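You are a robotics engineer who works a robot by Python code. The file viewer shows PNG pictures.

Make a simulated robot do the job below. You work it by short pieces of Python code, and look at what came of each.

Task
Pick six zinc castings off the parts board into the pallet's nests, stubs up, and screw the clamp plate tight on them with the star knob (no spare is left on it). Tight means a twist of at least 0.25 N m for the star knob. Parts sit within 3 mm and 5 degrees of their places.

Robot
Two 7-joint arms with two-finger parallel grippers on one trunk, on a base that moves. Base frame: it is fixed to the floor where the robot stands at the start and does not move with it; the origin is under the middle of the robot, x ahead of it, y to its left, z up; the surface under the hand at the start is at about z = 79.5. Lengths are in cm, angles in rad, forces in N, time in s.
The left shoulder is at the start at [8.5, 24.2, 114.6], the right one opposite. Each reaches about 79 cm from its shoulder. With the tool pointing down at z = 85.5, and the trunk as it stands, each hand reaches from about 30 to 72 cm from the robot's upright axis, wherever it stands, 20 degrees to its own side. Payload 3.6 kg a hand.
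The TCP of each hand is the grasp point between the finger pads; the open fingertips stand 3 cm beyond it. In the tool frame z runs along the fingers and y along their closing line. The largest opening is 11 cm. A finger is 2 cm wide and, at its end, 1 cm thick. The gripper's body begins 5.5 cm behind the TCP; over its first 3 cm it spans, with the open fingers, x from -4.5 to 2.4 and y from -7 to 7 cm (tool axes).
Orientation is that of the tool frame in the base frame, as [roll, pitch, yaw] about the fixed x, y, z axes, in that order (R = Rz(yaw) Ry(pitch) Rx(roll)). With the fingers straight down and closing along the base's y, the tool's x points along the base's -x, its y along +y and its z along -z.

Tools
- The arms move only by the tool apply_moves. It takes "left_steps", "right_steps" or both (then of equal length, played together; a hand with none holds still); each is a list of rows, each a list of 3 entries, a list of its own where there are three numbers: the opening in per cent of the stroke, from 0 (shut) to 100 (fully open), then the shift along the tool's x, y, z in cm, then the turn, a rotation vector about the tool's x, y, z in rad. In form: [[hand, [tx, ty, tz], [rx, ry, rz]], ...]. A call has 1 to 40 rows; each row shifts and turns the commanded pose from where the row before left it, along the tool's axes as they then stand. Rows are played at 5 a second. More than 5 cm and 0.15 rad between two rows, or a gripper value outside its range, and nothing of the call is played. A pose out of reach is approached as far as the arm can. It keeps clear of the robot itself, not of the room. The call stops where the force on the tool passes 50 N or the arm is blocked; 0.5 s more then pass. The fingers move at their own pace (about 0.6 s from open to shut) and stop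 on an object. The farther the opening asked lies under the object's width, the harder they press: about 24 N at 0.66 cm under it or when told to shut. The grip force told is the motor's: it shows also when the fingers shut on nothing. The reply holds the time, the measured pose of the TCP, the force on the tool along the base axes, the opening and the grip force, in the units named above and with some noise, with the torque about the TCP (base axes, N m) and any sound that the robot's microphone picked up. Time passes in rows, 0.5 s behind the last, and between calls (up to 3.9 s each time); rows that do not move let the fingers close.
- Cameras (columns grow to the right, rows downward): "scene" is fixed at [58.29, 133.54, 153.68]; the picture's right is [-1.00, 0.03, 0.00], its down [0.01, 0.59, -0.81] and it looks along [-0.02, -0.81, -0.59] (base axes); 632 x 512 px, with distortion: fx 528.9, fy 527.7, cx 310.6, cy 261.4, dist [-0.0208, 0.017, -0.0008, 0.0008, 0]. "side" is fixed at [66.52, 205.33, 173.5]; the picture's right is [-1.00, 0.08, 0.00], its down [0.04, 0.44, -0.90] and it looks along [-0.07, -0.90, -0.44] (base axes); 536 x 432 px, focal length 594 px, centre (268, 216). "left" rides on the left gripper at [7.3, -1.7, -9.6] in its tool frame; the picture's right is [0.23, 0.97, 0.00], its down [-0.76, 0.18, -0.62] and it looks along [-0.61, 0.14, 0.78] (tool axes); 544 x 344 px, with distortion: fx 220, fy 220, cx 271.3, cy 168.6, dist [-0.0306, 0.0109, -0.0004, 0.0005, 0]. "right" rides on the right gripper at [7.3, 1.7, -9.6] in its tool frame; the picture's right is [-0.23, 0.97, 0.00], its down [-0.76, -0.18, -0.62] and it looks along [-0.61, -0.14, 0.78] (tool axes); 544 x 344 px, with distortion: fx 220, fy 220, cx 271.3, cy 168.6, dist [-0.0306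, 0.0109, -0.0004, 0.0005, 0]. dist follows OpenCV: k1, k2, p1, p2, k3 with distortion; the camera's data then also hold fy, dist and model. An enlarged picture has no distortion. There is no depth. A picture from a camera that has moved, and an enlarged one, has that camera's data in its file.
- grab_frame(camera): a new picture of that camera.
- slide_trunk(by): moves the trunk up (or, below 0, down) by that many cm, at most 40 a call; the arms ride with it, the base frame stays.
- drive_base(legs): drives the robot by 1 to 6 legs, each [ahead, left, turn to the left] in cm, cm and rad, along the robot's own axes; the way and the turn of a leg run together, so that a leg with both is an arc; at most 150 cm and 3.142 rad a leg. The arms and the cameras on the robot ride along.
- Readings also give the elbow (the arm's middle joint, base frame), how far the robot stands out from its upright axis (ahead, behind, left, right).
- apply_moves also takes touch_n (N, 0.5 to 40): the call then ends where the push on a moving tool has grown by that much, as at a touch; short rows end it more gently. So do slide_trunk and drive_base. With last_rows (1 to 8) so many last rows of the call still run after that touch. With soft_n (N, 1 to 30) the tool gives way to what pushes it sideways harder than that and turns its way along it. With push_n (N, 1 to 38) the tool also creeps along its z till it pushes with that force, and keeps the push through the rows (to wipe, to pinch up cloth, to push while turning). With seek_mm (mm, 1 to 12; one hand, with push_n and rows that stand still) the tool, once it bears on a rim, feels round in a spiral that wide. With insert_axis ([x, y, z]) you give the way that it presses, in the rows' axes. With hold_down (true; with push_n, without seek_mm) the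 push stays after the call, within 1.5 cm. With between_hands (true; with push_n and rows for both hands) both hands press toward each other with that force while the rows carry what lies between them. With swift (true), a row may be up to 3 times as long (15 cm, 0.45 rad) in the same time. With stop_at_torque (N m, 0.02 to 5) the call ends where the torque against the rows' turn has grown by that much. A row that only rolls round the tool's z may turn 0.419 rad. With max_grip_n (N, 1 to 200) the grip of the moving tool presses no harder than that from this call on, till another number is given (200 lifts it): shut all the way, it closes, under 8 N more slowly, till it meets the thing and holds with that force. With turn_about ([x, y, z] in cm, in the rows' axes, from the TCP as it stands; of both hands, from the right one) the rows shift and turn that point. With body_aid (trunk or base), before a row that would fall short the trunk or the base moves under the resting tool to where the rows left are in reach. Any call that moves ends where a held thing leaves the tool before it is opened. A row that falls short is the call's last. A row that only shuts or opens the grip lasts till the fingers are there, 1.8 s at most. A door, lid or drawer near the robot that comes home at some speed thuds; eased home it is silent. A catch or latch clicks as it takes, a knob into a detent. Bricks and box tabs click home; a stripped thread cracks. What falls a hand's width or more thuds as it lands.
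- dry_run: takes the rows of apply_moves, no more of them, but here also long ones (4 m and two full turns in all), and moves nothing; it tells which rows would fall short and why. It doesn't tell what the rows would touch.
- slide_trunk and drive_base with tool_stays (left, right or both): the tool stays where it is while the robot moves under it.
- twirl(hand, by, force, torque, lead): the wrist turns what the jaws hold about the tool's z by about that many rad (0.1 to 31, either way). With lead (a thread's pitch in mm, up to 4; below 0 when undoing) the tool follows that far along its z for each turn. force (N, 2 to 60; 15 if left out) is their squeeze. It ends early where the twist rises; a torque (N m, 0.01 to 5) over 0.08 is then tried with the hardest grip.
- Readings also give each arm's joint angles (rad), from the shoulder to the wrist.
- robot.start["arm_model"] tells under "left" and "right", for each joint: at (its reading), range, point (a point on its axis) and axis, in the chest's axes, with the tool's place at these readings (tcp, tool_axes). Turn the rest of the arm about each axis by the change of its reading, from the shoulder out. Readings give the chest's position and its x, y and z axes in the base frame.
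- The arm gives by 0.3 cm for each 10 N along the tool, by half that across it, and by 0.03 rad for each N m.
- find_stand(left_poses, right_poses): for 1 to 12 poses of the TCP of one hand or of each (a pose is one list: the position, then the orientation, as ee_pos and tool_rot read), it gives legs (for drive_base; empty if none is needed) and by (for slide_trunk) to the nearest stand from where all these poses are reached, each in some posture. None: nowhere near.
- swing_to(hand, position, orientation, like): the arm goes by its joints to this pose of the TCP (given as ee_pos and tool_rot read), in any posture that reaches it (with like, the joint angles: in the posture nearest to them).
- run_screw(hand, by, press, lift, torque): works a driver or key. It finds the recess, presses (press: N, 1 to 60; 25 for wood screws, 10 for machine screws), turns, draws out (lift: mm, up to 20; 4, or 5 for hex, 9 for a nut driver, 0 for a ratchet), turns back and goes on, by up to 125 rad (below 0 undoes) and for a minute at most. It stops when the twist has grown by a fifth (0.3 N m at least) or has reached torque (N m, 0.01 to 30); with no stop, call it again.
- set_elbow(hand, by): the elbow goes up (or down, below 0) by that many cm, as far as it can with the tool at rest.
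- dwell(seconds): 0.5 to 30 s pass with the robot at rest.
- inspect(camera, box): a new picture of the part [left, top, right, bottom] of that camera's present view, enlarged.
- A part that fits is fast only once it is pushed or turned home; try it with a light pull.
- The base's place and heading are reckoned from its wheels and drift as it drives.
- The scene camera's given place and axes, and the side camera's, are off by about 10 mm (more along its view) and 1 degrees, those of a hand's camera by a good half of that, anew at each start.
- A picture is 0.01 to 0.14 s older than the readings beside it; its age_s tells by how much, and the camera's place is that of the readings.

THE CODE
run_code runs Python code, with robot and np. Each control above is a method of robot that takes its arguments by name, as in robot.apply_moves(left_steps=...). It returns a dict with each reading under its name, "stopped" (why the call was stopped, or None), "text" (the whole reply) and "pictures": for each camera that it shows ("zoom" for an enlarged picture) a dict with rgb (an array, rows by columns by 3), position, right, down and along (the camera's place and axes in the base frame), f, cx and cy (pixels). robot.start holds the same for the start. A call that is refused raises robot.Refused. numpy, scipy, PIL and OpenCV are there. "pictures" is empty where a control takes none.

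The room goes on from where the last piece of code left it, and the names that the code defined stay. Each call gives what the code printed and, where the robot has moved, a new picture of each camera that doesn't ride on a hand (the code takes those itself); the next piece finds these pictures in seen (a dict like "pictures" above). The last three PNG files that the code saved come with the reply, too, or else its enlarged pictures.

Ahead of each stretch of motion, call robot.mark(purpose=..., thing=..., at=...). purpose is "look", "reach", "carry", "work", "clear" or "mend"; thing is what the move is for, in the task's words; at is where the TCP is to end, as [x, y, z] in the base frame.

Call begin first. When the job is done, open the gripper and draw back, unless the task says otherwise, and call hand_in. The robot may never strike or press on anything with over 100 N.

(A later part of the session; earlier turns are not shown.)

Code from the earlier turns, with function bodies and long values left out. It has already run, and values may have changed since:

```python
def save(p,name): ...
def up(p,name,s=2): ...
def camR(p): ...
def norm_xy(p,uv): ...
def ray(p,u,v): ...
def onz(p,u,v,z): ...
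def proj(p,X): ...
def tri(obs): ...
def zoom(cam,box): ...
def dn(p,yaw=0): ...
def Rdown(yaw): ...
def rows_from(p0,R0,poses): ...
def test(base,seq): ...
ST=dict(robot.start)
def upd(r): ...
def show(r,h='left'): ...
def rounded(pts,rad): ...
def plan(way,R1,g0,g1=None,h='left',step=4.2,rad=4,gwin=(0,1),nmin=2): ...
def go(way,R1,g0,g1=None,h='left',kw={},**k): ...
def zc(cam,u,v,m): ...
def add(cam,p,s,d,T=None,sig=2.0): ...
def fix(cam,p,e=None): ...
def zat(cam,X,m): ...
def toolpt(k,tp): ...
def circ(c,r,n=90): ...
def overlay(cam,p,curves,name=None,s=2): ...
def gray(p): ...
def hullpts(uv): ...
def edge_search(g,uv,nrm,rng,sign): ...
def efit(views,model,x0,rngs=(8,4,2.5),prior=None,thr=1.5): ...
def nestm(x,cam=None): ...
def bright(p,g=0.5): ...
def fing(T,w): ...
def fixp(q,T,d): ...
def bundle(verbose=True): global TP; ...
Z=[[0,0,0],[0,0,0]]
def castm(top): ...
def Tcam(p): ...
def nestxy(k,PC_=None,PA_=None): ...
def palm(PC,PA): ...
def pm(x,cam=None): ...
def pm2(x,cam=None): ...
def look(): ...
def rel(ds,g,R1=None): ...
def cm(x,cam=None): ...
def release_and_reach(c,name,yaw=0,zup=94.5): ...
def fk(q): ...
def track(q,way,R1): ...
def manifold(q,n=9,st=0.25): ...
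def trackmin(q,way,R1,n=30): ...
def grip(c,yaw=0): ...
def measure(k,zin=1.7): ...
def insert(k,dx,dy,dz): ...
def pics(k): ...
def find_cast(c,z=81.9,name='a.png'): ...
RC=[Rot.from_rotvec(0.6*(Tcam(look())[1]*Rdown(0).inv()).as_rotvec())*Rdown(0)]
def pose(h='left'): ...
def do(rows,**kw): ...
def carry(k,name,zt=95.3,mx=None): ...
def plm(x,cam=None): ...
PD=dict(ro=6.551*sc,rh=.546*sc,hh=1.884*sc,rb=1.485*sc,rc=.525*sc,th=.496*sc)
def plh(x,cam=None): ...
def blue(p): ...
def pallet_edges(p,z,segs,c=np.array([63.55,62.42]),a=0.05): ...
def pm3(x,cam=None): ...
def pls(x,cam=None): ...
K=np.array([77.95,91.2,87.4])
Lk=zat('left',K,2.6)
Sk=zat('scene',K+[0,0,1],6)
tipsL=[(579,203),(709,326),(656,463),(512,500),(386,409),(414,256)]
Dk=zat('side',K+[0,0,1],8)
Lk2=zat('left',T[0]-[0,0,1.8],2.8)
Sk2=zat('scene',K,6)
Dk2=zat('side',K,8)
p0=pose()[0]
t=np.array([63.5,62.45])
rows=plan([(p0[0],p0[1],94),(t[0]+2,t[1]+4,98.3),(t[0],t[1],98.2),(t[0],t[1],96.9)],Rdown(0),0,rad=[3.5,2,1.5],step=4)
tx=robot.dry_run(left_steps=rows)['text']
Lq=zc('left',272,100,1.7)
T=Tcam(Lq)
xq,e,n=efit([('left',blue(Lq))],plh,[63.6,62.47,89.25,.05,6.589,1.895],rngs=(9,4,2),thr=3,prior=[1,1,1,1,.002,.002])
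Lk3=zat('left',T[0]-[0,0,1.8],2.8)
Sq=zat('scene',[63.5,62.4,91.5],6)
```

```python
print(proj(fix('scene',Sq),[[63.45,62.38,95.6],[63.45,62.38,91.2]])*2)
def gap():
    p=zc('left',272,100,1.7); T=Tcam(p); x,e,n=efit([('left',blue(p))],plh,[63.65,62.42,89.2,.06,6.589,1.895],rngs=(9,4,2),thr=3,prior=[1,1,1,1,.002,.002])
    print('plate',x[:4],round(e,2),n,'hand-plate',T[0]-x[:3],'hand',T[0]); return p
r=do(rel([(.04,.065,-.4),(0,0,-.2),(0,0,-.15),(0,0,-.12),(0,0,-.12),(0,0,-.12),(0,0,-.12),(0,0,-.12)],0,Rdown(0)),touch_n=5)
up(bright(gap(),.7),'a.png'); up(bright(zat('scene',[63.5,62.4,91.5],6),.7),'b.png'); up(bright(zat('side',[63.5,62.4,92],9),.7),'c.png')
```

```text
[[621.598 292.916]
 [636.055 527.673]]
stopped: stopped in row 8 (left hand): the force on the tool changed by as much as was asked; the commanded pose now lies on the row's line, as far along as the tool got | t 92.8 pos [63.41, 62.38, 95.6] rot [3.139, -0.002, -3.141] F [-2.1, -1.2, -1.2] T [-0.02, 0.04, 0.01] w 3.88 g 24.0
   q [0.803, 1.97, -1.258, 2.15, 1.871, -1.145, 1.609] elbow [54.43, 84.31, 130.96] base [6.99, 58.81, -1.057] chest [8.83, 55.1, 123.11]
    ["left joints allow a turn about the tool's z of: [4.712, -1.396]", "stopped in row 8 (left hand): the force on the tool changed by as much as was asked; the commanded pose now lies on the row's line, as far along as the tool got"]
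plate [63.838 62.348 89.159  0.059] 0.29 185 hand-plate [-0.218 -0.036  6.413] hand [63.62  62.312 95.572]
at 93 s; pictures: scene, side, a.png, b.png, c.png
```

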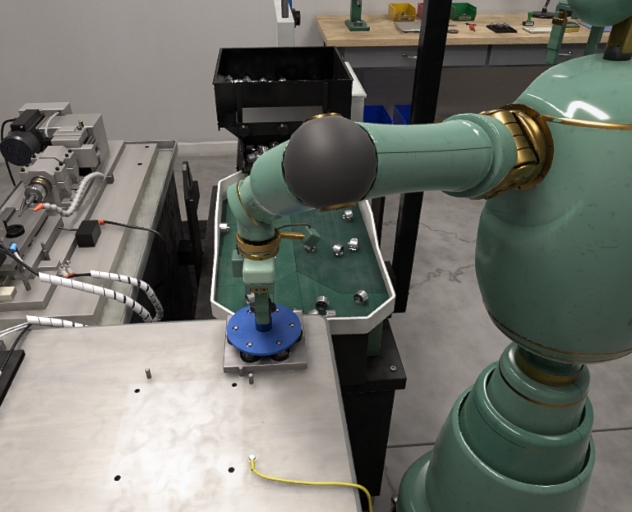

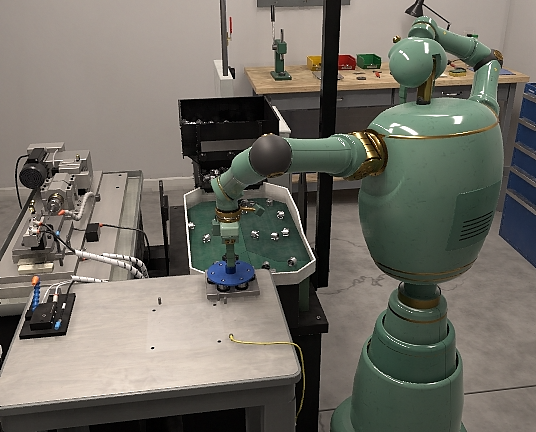

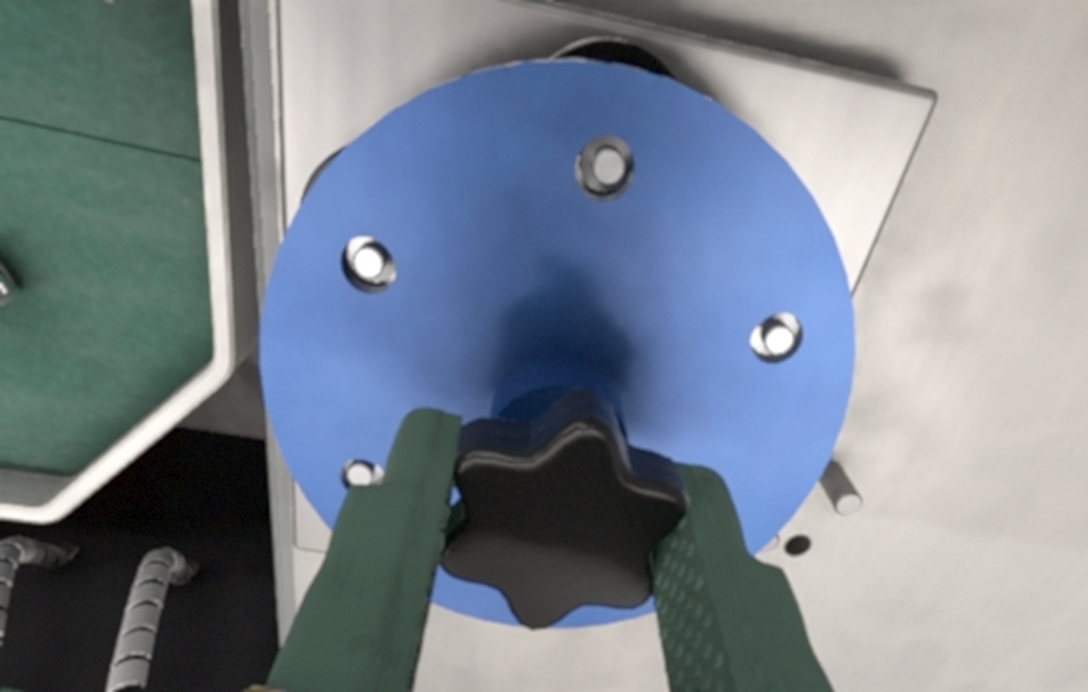

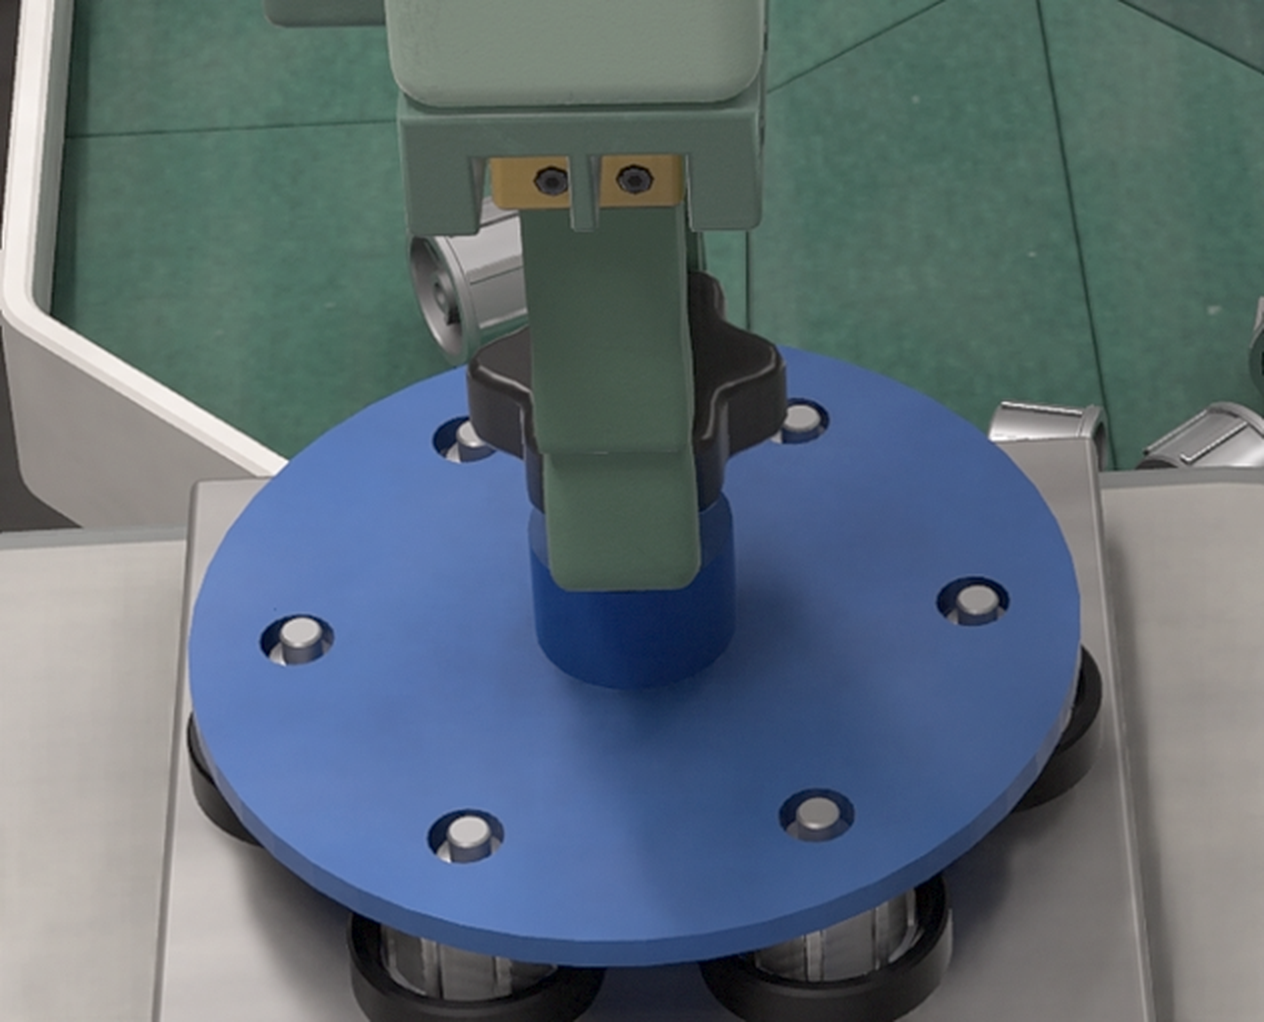

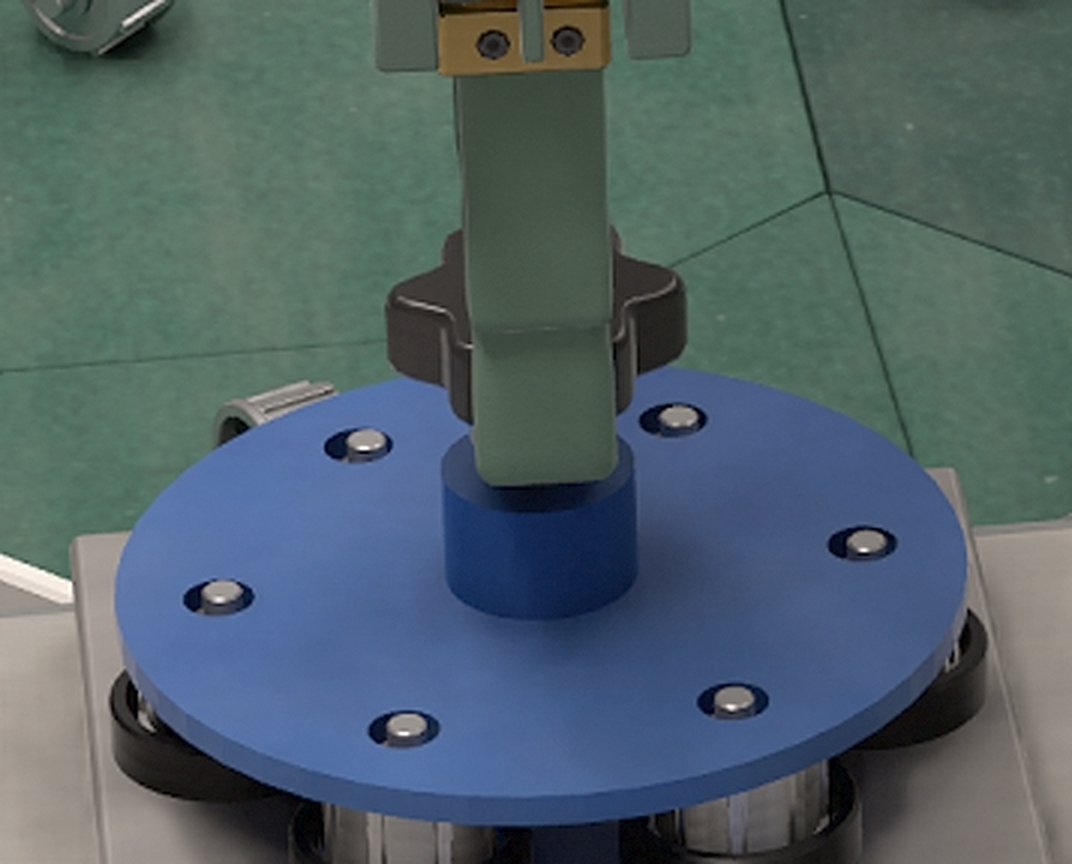

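```python
robot.mark(purpose='work',thing='star knob, screw it down on the clamp plate',at=[63.55,62.38,95.0])
rows=[[0,[0,0,0],[0,0,4*np.pi/3/12]] for _ in range(12)]; tx=robot.dry_run(left_steps=rows)['text']; print(tx); assert 'every row' in tx
r=do(rows,push_n=4,stop_at_torque=0.2)
up(bright(gap(),.7),'a.png'); up(bright(zat('scene',[63.5,62.4,91.5],6),.7),'b.png'); up(bright(zat('side',[63.5,62.4,92],9),.7),'c.png')
```

```text
every row is in reach
stopped: None | t 95.6 pos [63.51, 62.39, 95.51] rot [3.138, -0.002, -1.049] F [-1.9, -2.1, 3.5] T [-0.05, 0.06, 0.0] w 3.88 g 23.9
   q [0.958, 1.957, -1.368, 2.147, 1.864, -1.208, -2.567] elbow [53.97, 85.38, 129.43] base [6.99, 58.81, -1.057] chest [8.8, 55.08, 123.11]
    ["left joints allow a turn about the tool's z of: [0.349, -6.283]"]
plate [63.554 62.527 89.125  0.059] 0.25 188 hand-plate [ 0.023 -0.123  6.321] hand [63.578 62.404 95.446]
at 96 s; pictures: scene, side, a.png, b.png, c.png
```

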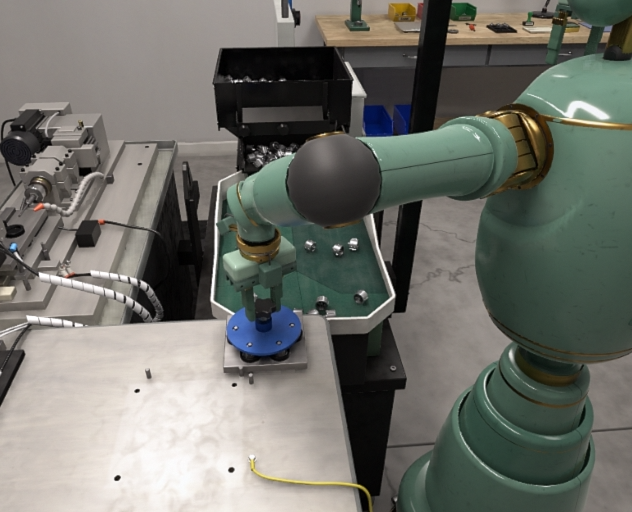

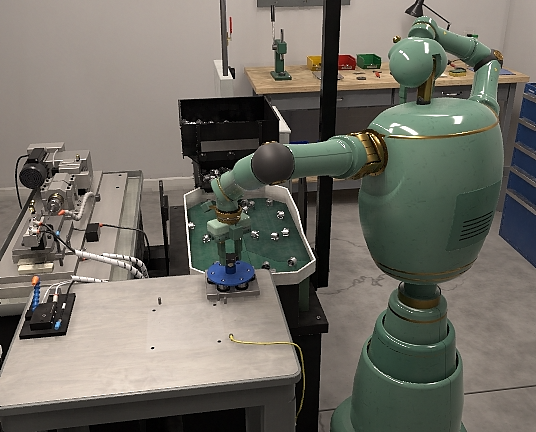

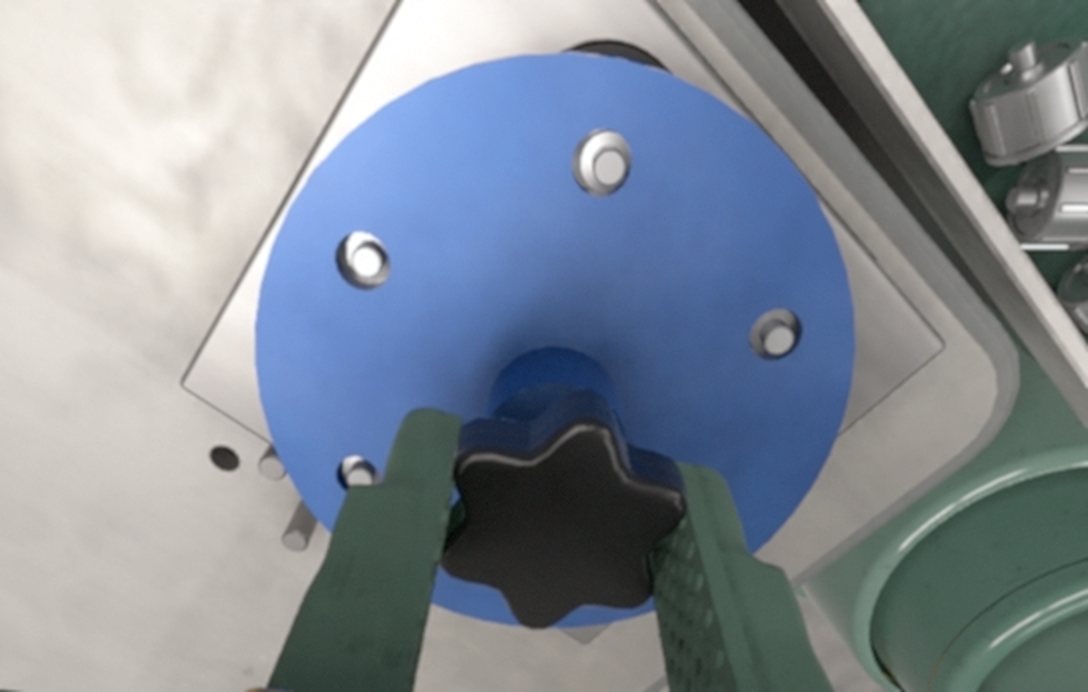

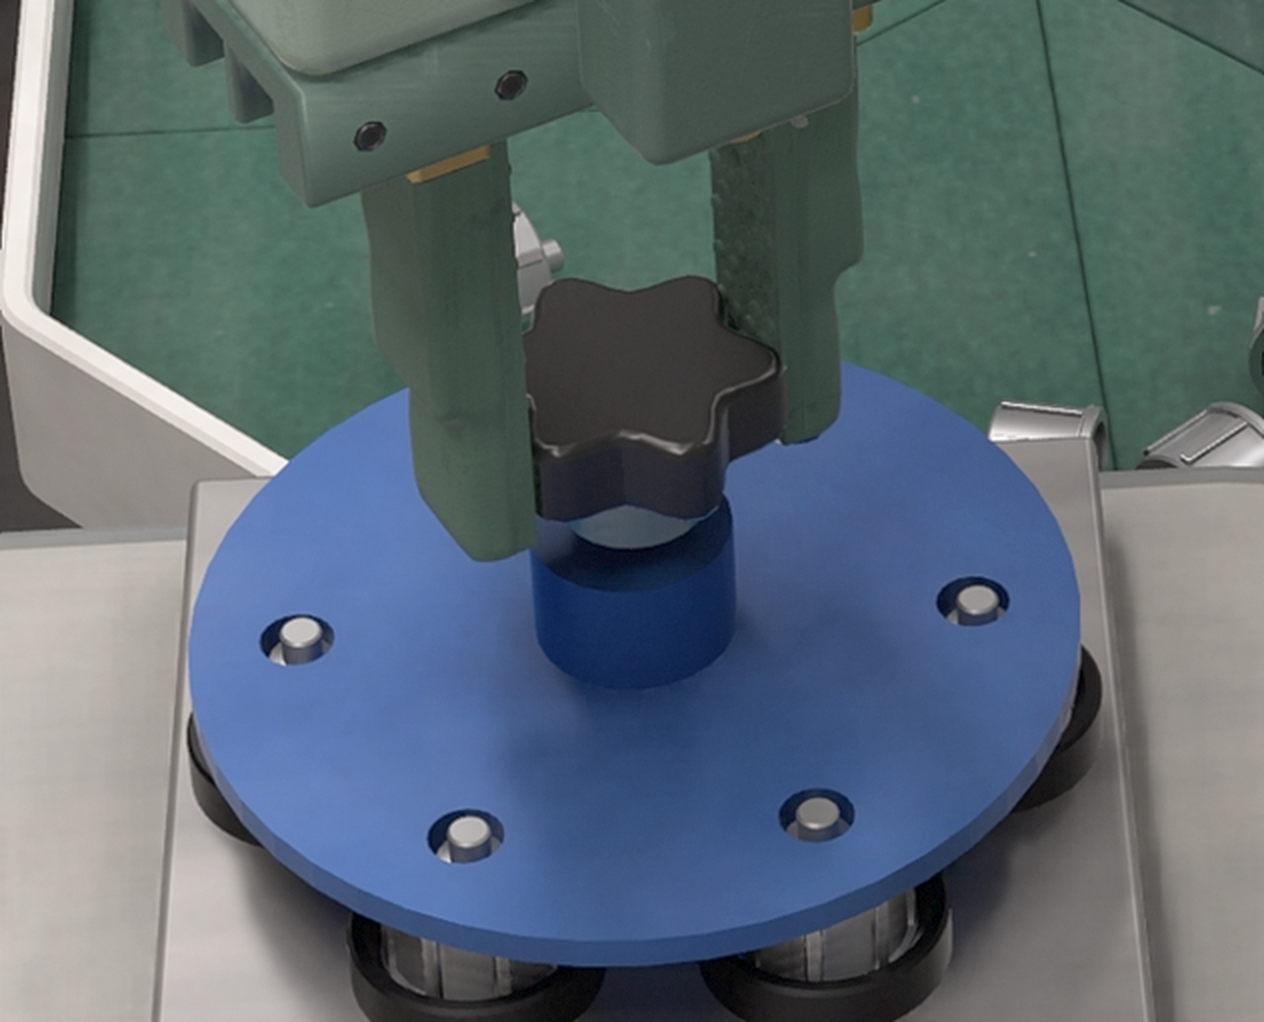

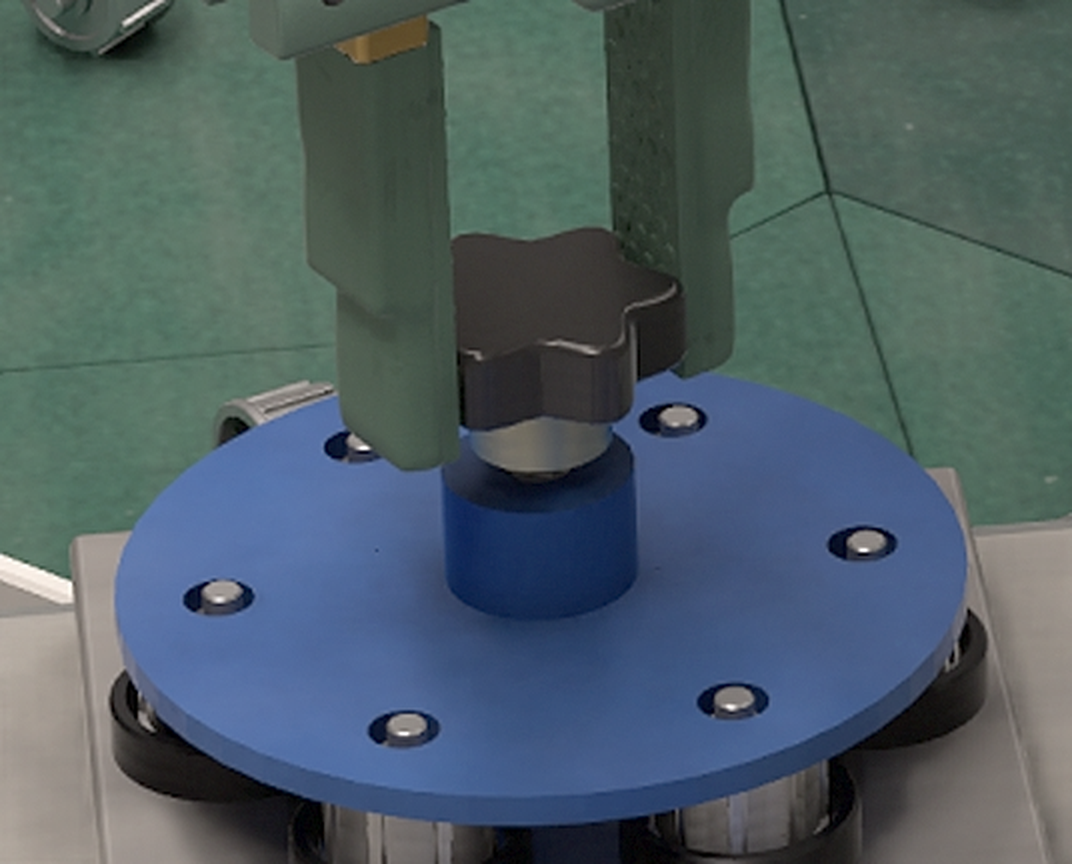

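```python
A=5*np.pi/3
def regrip(shift=(0,0,0),a=A):
    n=int(np.ceil(a/0.41)); rows=[[49,*Z]]+[[49,[0,0,0],[0,0,-a/n]] for _ in range(n)]+[[0,*Z]]
    rows[1][1]=[float(x) for x in RC[0].inv().apply(shift)]
    return do(rows)
def stroke(a=A,n=13,tq=0.12):
    return do([[0,[0,0,0.15*a/(2*np.pi)/n],[0,0,a/n]] for _ in range(n)],stop_at_torque=tq)
print(robot.dry_run(left_steps=[[49,[0,0,0],[0,0,-A/13]]]*13+[[49,[0,0,0],[0,0,A/13]]]*13)['text'])
r=regrip((-.03,-.03,0)); assert r['stopped'] is None and ST['left_gripper_width']<4.05
r=stroke()
up(bright(gap(),.7),'a.png'); up(bright(zat('side',[63.5,62.4,92],9),.7),'c.png')
```

```text
every row is in reach
stopped: None | t 100.5 pos [63.58, 62.55, 95.31] rot [3.14, 0.0, -2.094] F [-1.2, 1.1, -0.2] T [0.01, -0.05, 0.05] w 3.88 g 23.7
   q [0.449, 2.035, -1.044, 2.147, 1.885, -0.925, 2.581] elbow [55.09, 81.61, 134.17] base [6.99, 58.81, -1.057] chest [8.84, 55.12, 123.11]
    ["left joints allow a turn about the tool's z of: [5.585, -1.396]"]
stopped: None | t 103.6 pos [63.41, 62.47, 95.27] rot [3.141, 0.003, -1.052] F [-2.5, 0.6, 2.6] T [0.0, 0.02, 0.06] w 3.88 g 23.7
   q [0.92, 1.955, -1.349, 2.147, 1.857, -1.189, -2.571] elbow [54.15, 85.4, 129.45] base [6.99, 58.82, -1.057] chest [8.85, 55.21, 123.12]
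    ["left joints allow a turn about the tool's z of: [0.349, -6.283]"]
plate [63.477 62.627 89.158  0.057] 0.25 188 hand-plate [-0.036 -0.022  6.084] hand [63.441 62.604 95.242]
at 104 s; pictures: scene, side, a.png, c.png
```

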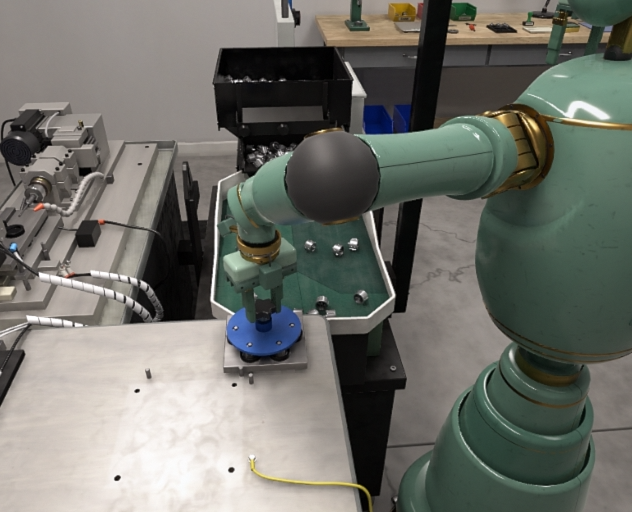

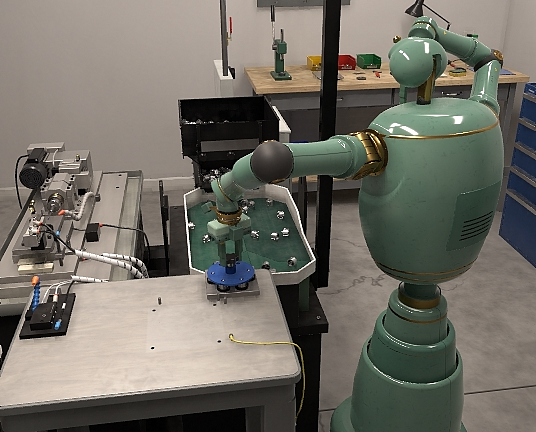

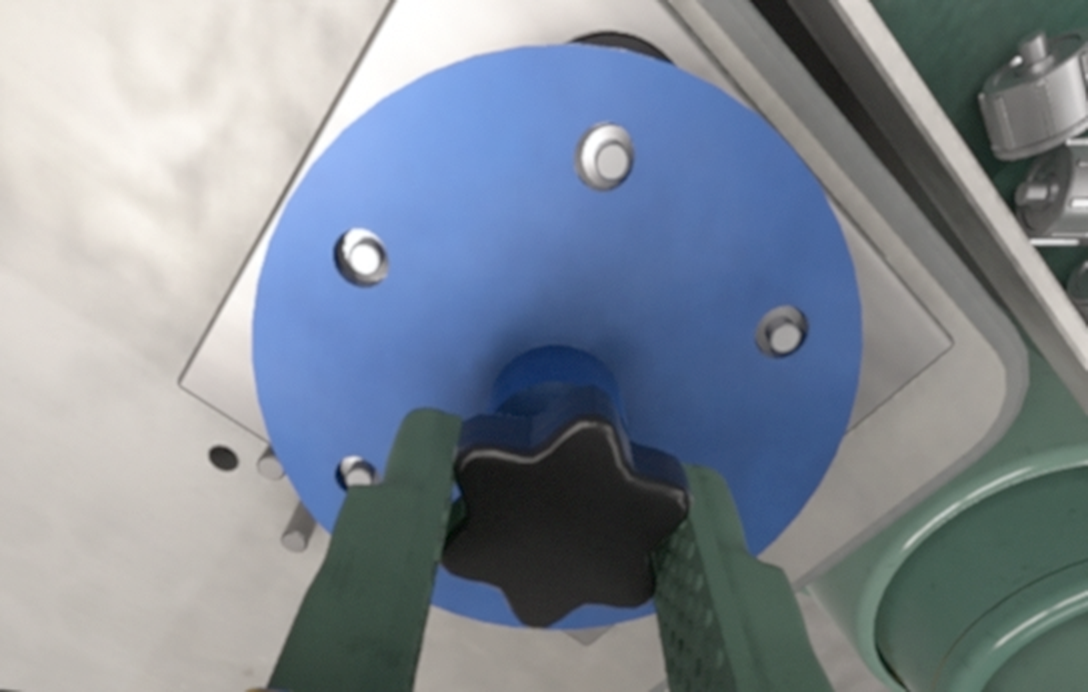

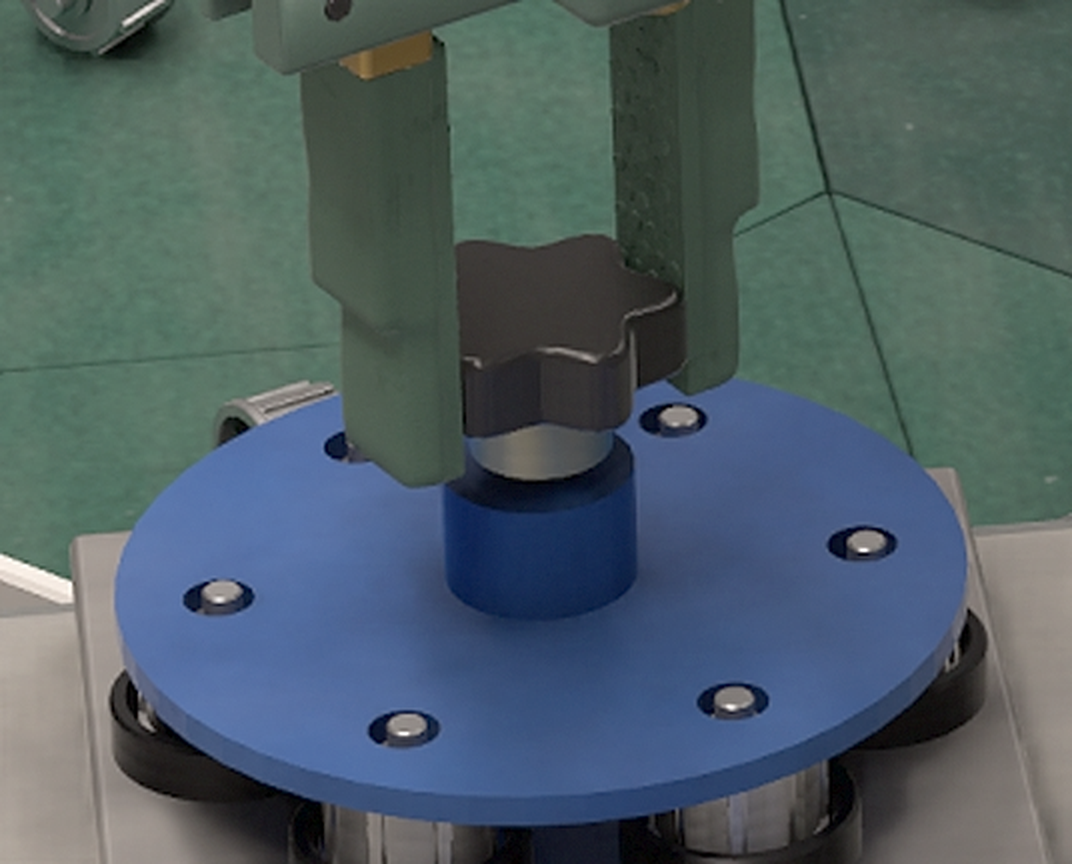

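```python
for i in range(2):
    r=regrip((-.03,.01,0) if i==0 else (0,0,0))
    if r['stopped'] or ST['left_gripper_width']>4.05: break
    r=stroke()
    if r['stopped']: break
up(bright(gap(),.7),'a.png'); Dg=zat('side',[63.5,62.4,92],9); up(bright(Dg,.7),'c.png')
```

```text
stopped: None | t 108.3 pos [63.56, 62.49, 95.17] rot [3.138, 0.002, -2.095] F [2.2, 0.7, 0.9] T [0.04, 0.03, 0.01] w 3.9 g 24.1
   q [0.4, 2.042, -1.018, 2.147, 1.881, -0.897, 2.58] elbow [55.46, 80.81, 134.99] base [6.99, 58.81, -1.057] chest [8.96, 55.21, 123.01]
    ["left joints allow a turn about the tool's z of: [5.585, -1.396]"]
stopped: None | t 111.4 pos [63.37, 62.4, 94.99] rot [3.139, 0.0, -1.048] F [-1.2, -0.2, 0.9] T [-0.01, 0.02, 0.03] w 3.9 g 24.0
   q [0.897, 1.951, -1.34, 2.145, 1.847, -1.169, -2.571] elbow [54.07, 85.22, 129.79] base [6.99, 58.82, -1.057] chest [8.88, 55.3, 123.22]
    ["left joints allow a turn about the tool's z of: [0.349, -6.283]"]
stopped: None | t 116.1 pos [63.42, 62.36, 94.94] rot [3.14, 0.0, -2.094] F [-0.9, 0.1, -0.3] T [0.02, -0.02, -0.01] w 3.9 g 24.0
   q [0.394, 2.039, -1.018, 2.143, 1.876, -0.89, 2.58] elbow [55.08, 81.32, 134.57] base [6.99, 58.81, -1.057] chest [8.84, 55.29, 122.94]
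    ["left joints allow a turn about the tool's z of: [5.585, -1.396]"]
stopped: None | t 119.2 pos [63.47, 62.47, 94.87] rot [3.138, 0.0, -1.047] F [-2.6, 0.9, 0.0] T [0.01, -0.01, 0.0] w 3.9 g 24.0
   q [0.915, 1.95, -1.351, 2.145, 1.845, -1.178, -2.562] elbow [54.35, 85.35, 129.18] base [6.99, 58.82, -1.057] chest [8.85, 55.29, 122.91]
    ["left joints allow a turn about the tool's z of: [0.349, -6.283]"]
plate [63.497 62.569 89.177  0.058] 0.27 195 hand-plate [-0.003 -0.093  5.704] hand [63.494 62.476 94.881]
at 119 s; pictures: scene, side, a.png, c.png
```

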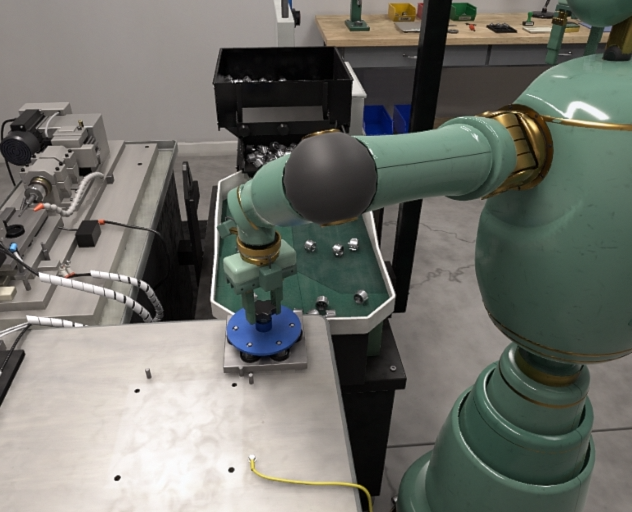

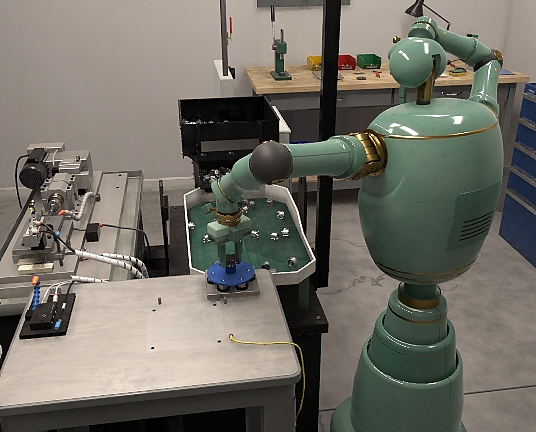

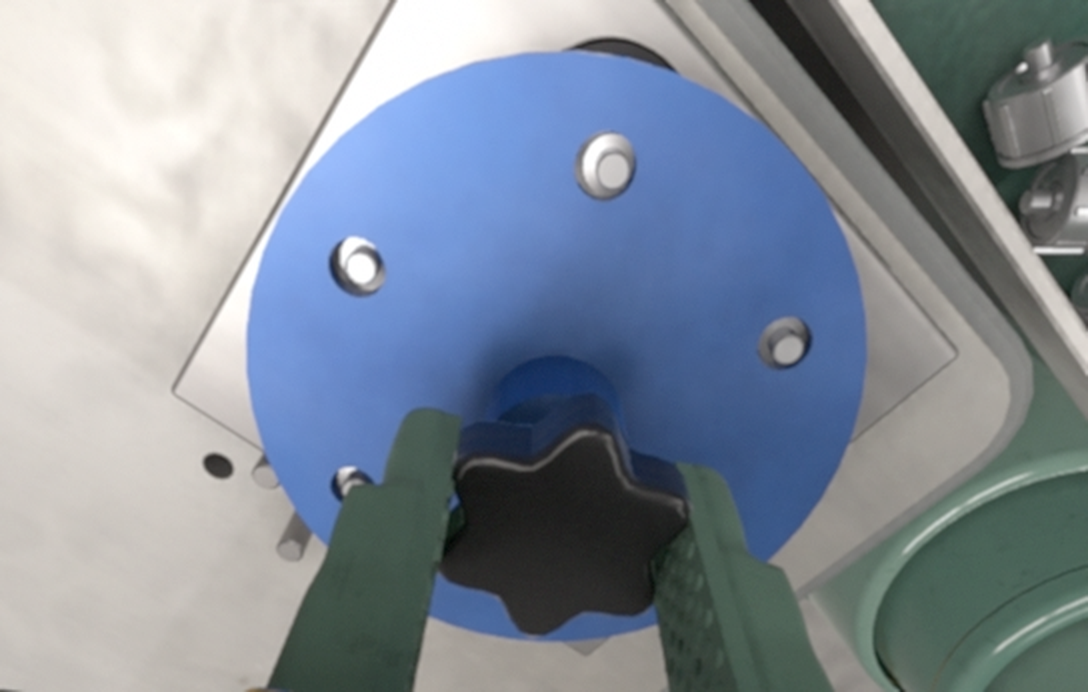

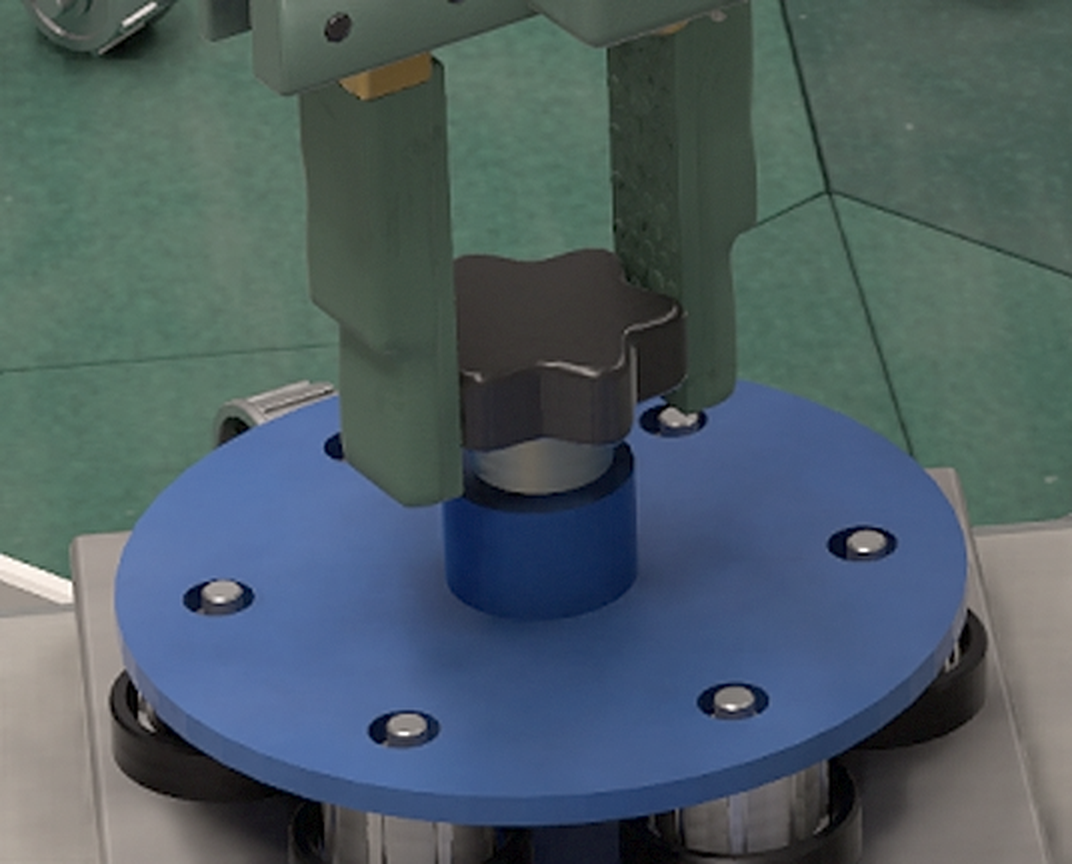

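```python
r=regrip()
assert r['stopped'] is None and ST['left_gripper_width']<4.05
r=stroke(n=28,tq=0.15)
up(bright(gap(),.7),'a.png'); Dg=zat('side',[63.5,62.4,92],9); up(bright(Dg,.7),'c.png')
```

```text
stopped: None | t 123.1 pos [63.54, 62.38, 95.04] rot [-3.141, 0.0, -2.093] F [-0.2, 0.9, 0.3] T [0.01, -0.04, 0.03] w 3.9 g 24.2
   q [0.415, 2.033, -1.03, 2.145, 1.871, -0.901, 2.585] elbow [55.29, 81.46, 134.42] base [6.99, 58.81, -1.057] chest [8.84, 55.29, 122.93]
    ["left joints allow a turn about the tool's z of: [5.585, -1.396]"]
stopped: None | t 129.1 pos [63.46, 62.39, 94.83] rot [3.137, 0.001, -1.043] F [-0.8, -3.1, -0.4] T [-0.06, -0.05, 0.1] w 3.9 g 24.2
   q [0.927, 1.948, -1.365, 2.143, 1.843, -1.18, -2.56] elbow [54.56, 85.19, 129.19] base [6.99, 58.81, -1.057] chest [8.87, 55.25, 122.98]
    ["left joints allow a turn about the tool's z of: [0.349, -6.283]"]
plate [63.506 62.654 89.092  0.059] 0.27 206 hand-plate [-0.004 -0.08   5.653] hand [63.502 62.574 94.745]
at 129 s; pictures: scene, side, a.png, c.png
```

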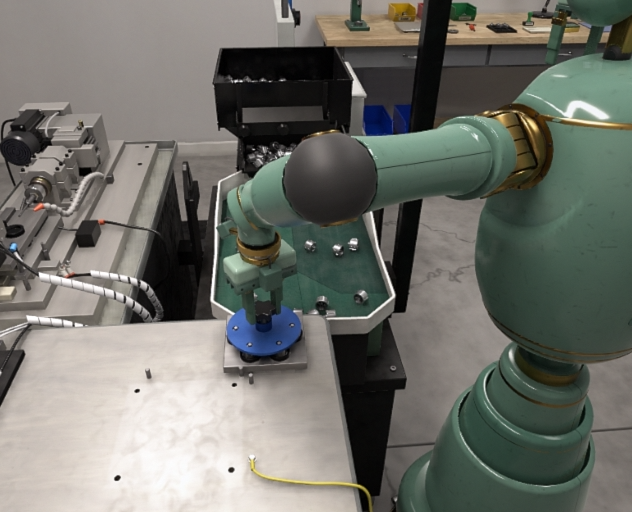

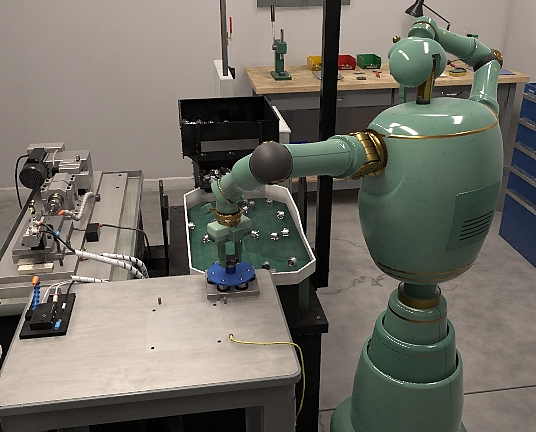

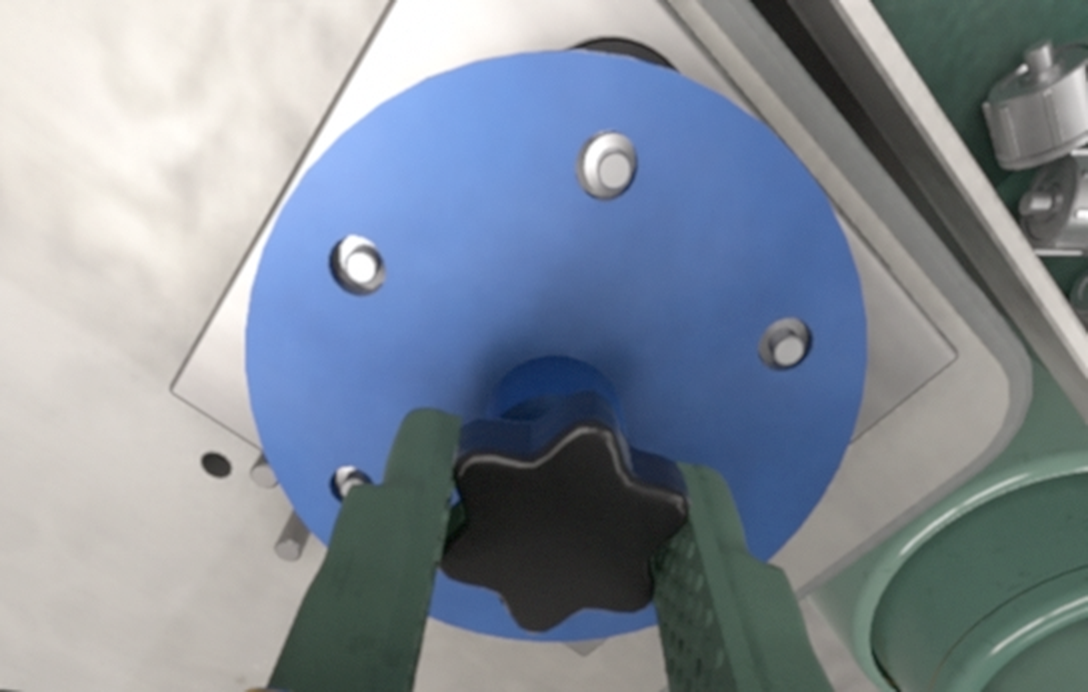

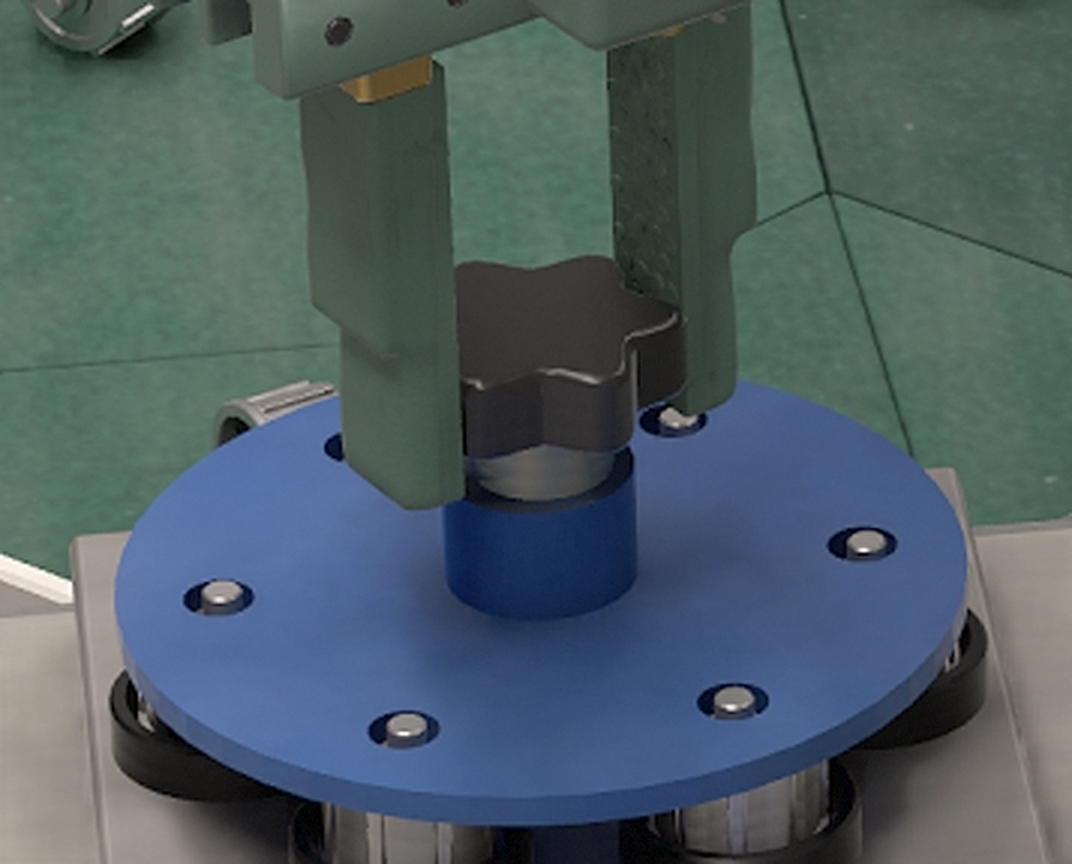

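```python
r=do([[0,[0,0,0.0012],[0,0,0.05]] for _ in range(6)],stop_at_torque=0.38)
```

```text
stopped: None | t 131.0 pos [63.47, 62.39, 94.83] rot [3.138, 0.002, -1.339] F [1.4, 1.3, -3.6] T [-0.04, -0.09, 0.14] w 3.9 g 24.3
   q [0.935, 1.946, -1.37, 2.145, 1.843, -1.189, -2.85] elbow [54.3, 85.16, 129.25] base [6.99, 58.81, -1.057] chest [9.02, 55.21, 123.18]
    ["left joints allow a turn about the tool's z of: [0.175, -5.934]"]
at 131 s; pictures: scene, side
```

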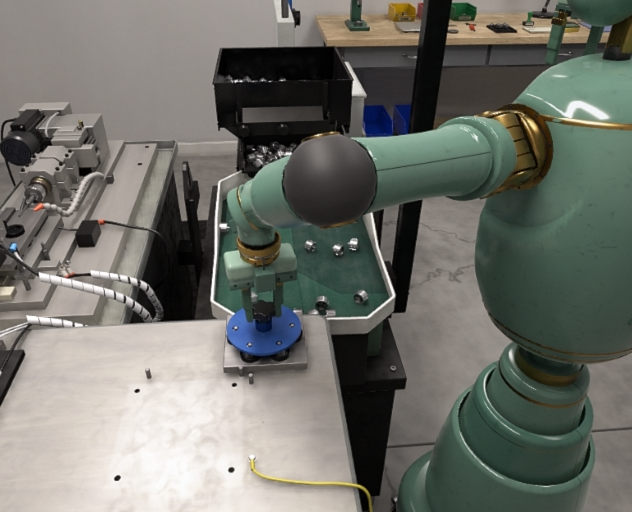

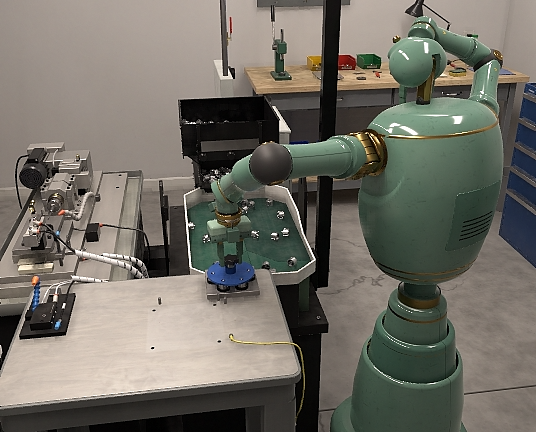

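```python
r=regrip(a=np.pi)
assert r['stopped'] is None and ST['left_gripper_width']<4.05
r=do([[0,[0,0,0.002],[0,0,0.12]] for _ in range(26)],stop_at_torque=0.38)
up(bright(gap(),.7),'a.png'); Dg=zat('side',[63.5,62.4,92],9); up(bright(Dg,.7),'c.png')
```

```text
stopped: None | t 134.4 pos [63.51, 62.53, 95.02] rot [3.138, 0.0, 1.8] F [3.1, 0.7, 0.3] T [0.03, 0.03, -0.03] w 3.9 g 23.7
   q [0.684, 1.984, -1.196, 2.154, 1.845, -1.058, 0.257] elbow [54.49, 83.98, 131.75] base [6.99, 58.81, -1.057] chest [8.99, 55.2, 123.15]
    ["left joints allow a turn about the tool's z of: [3.316, -2.793]"]
stopped: stopped in row 5 (left hand): the torque grew by the amount asked; the commanded pose is now the measured one | t 136.6 pos [63.56, 62.53, 95.01] rot [3.137, 0.001, 1.356] F [2.3, 1.3, 0.9] T [-0.07, -0.17, 0.01] w 3.9 g 23.8
   q [0.703, 1.981, -1.21, 2.15, 1.848, -1.068, -0.188] elbow [54.62, 83.73, 131.41] base [6.99, 58.81, -1.057] chest [8.99, 55.19, 123.15]
    ["left joints allow a turn about the tool's z of: [2.793, -4.189]", 'stopped in row 5 (left hand): the torque grew by the amount asked; the commanded pose is now the measured one']
plate [63.527 62.283 89.06   0.059] 0.23 242 hand-plate [-0.041  0.199  5.919] hand [63.486 62.482 94.979]
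at 137 s; pictures: scene, side, a.png, c.png
```

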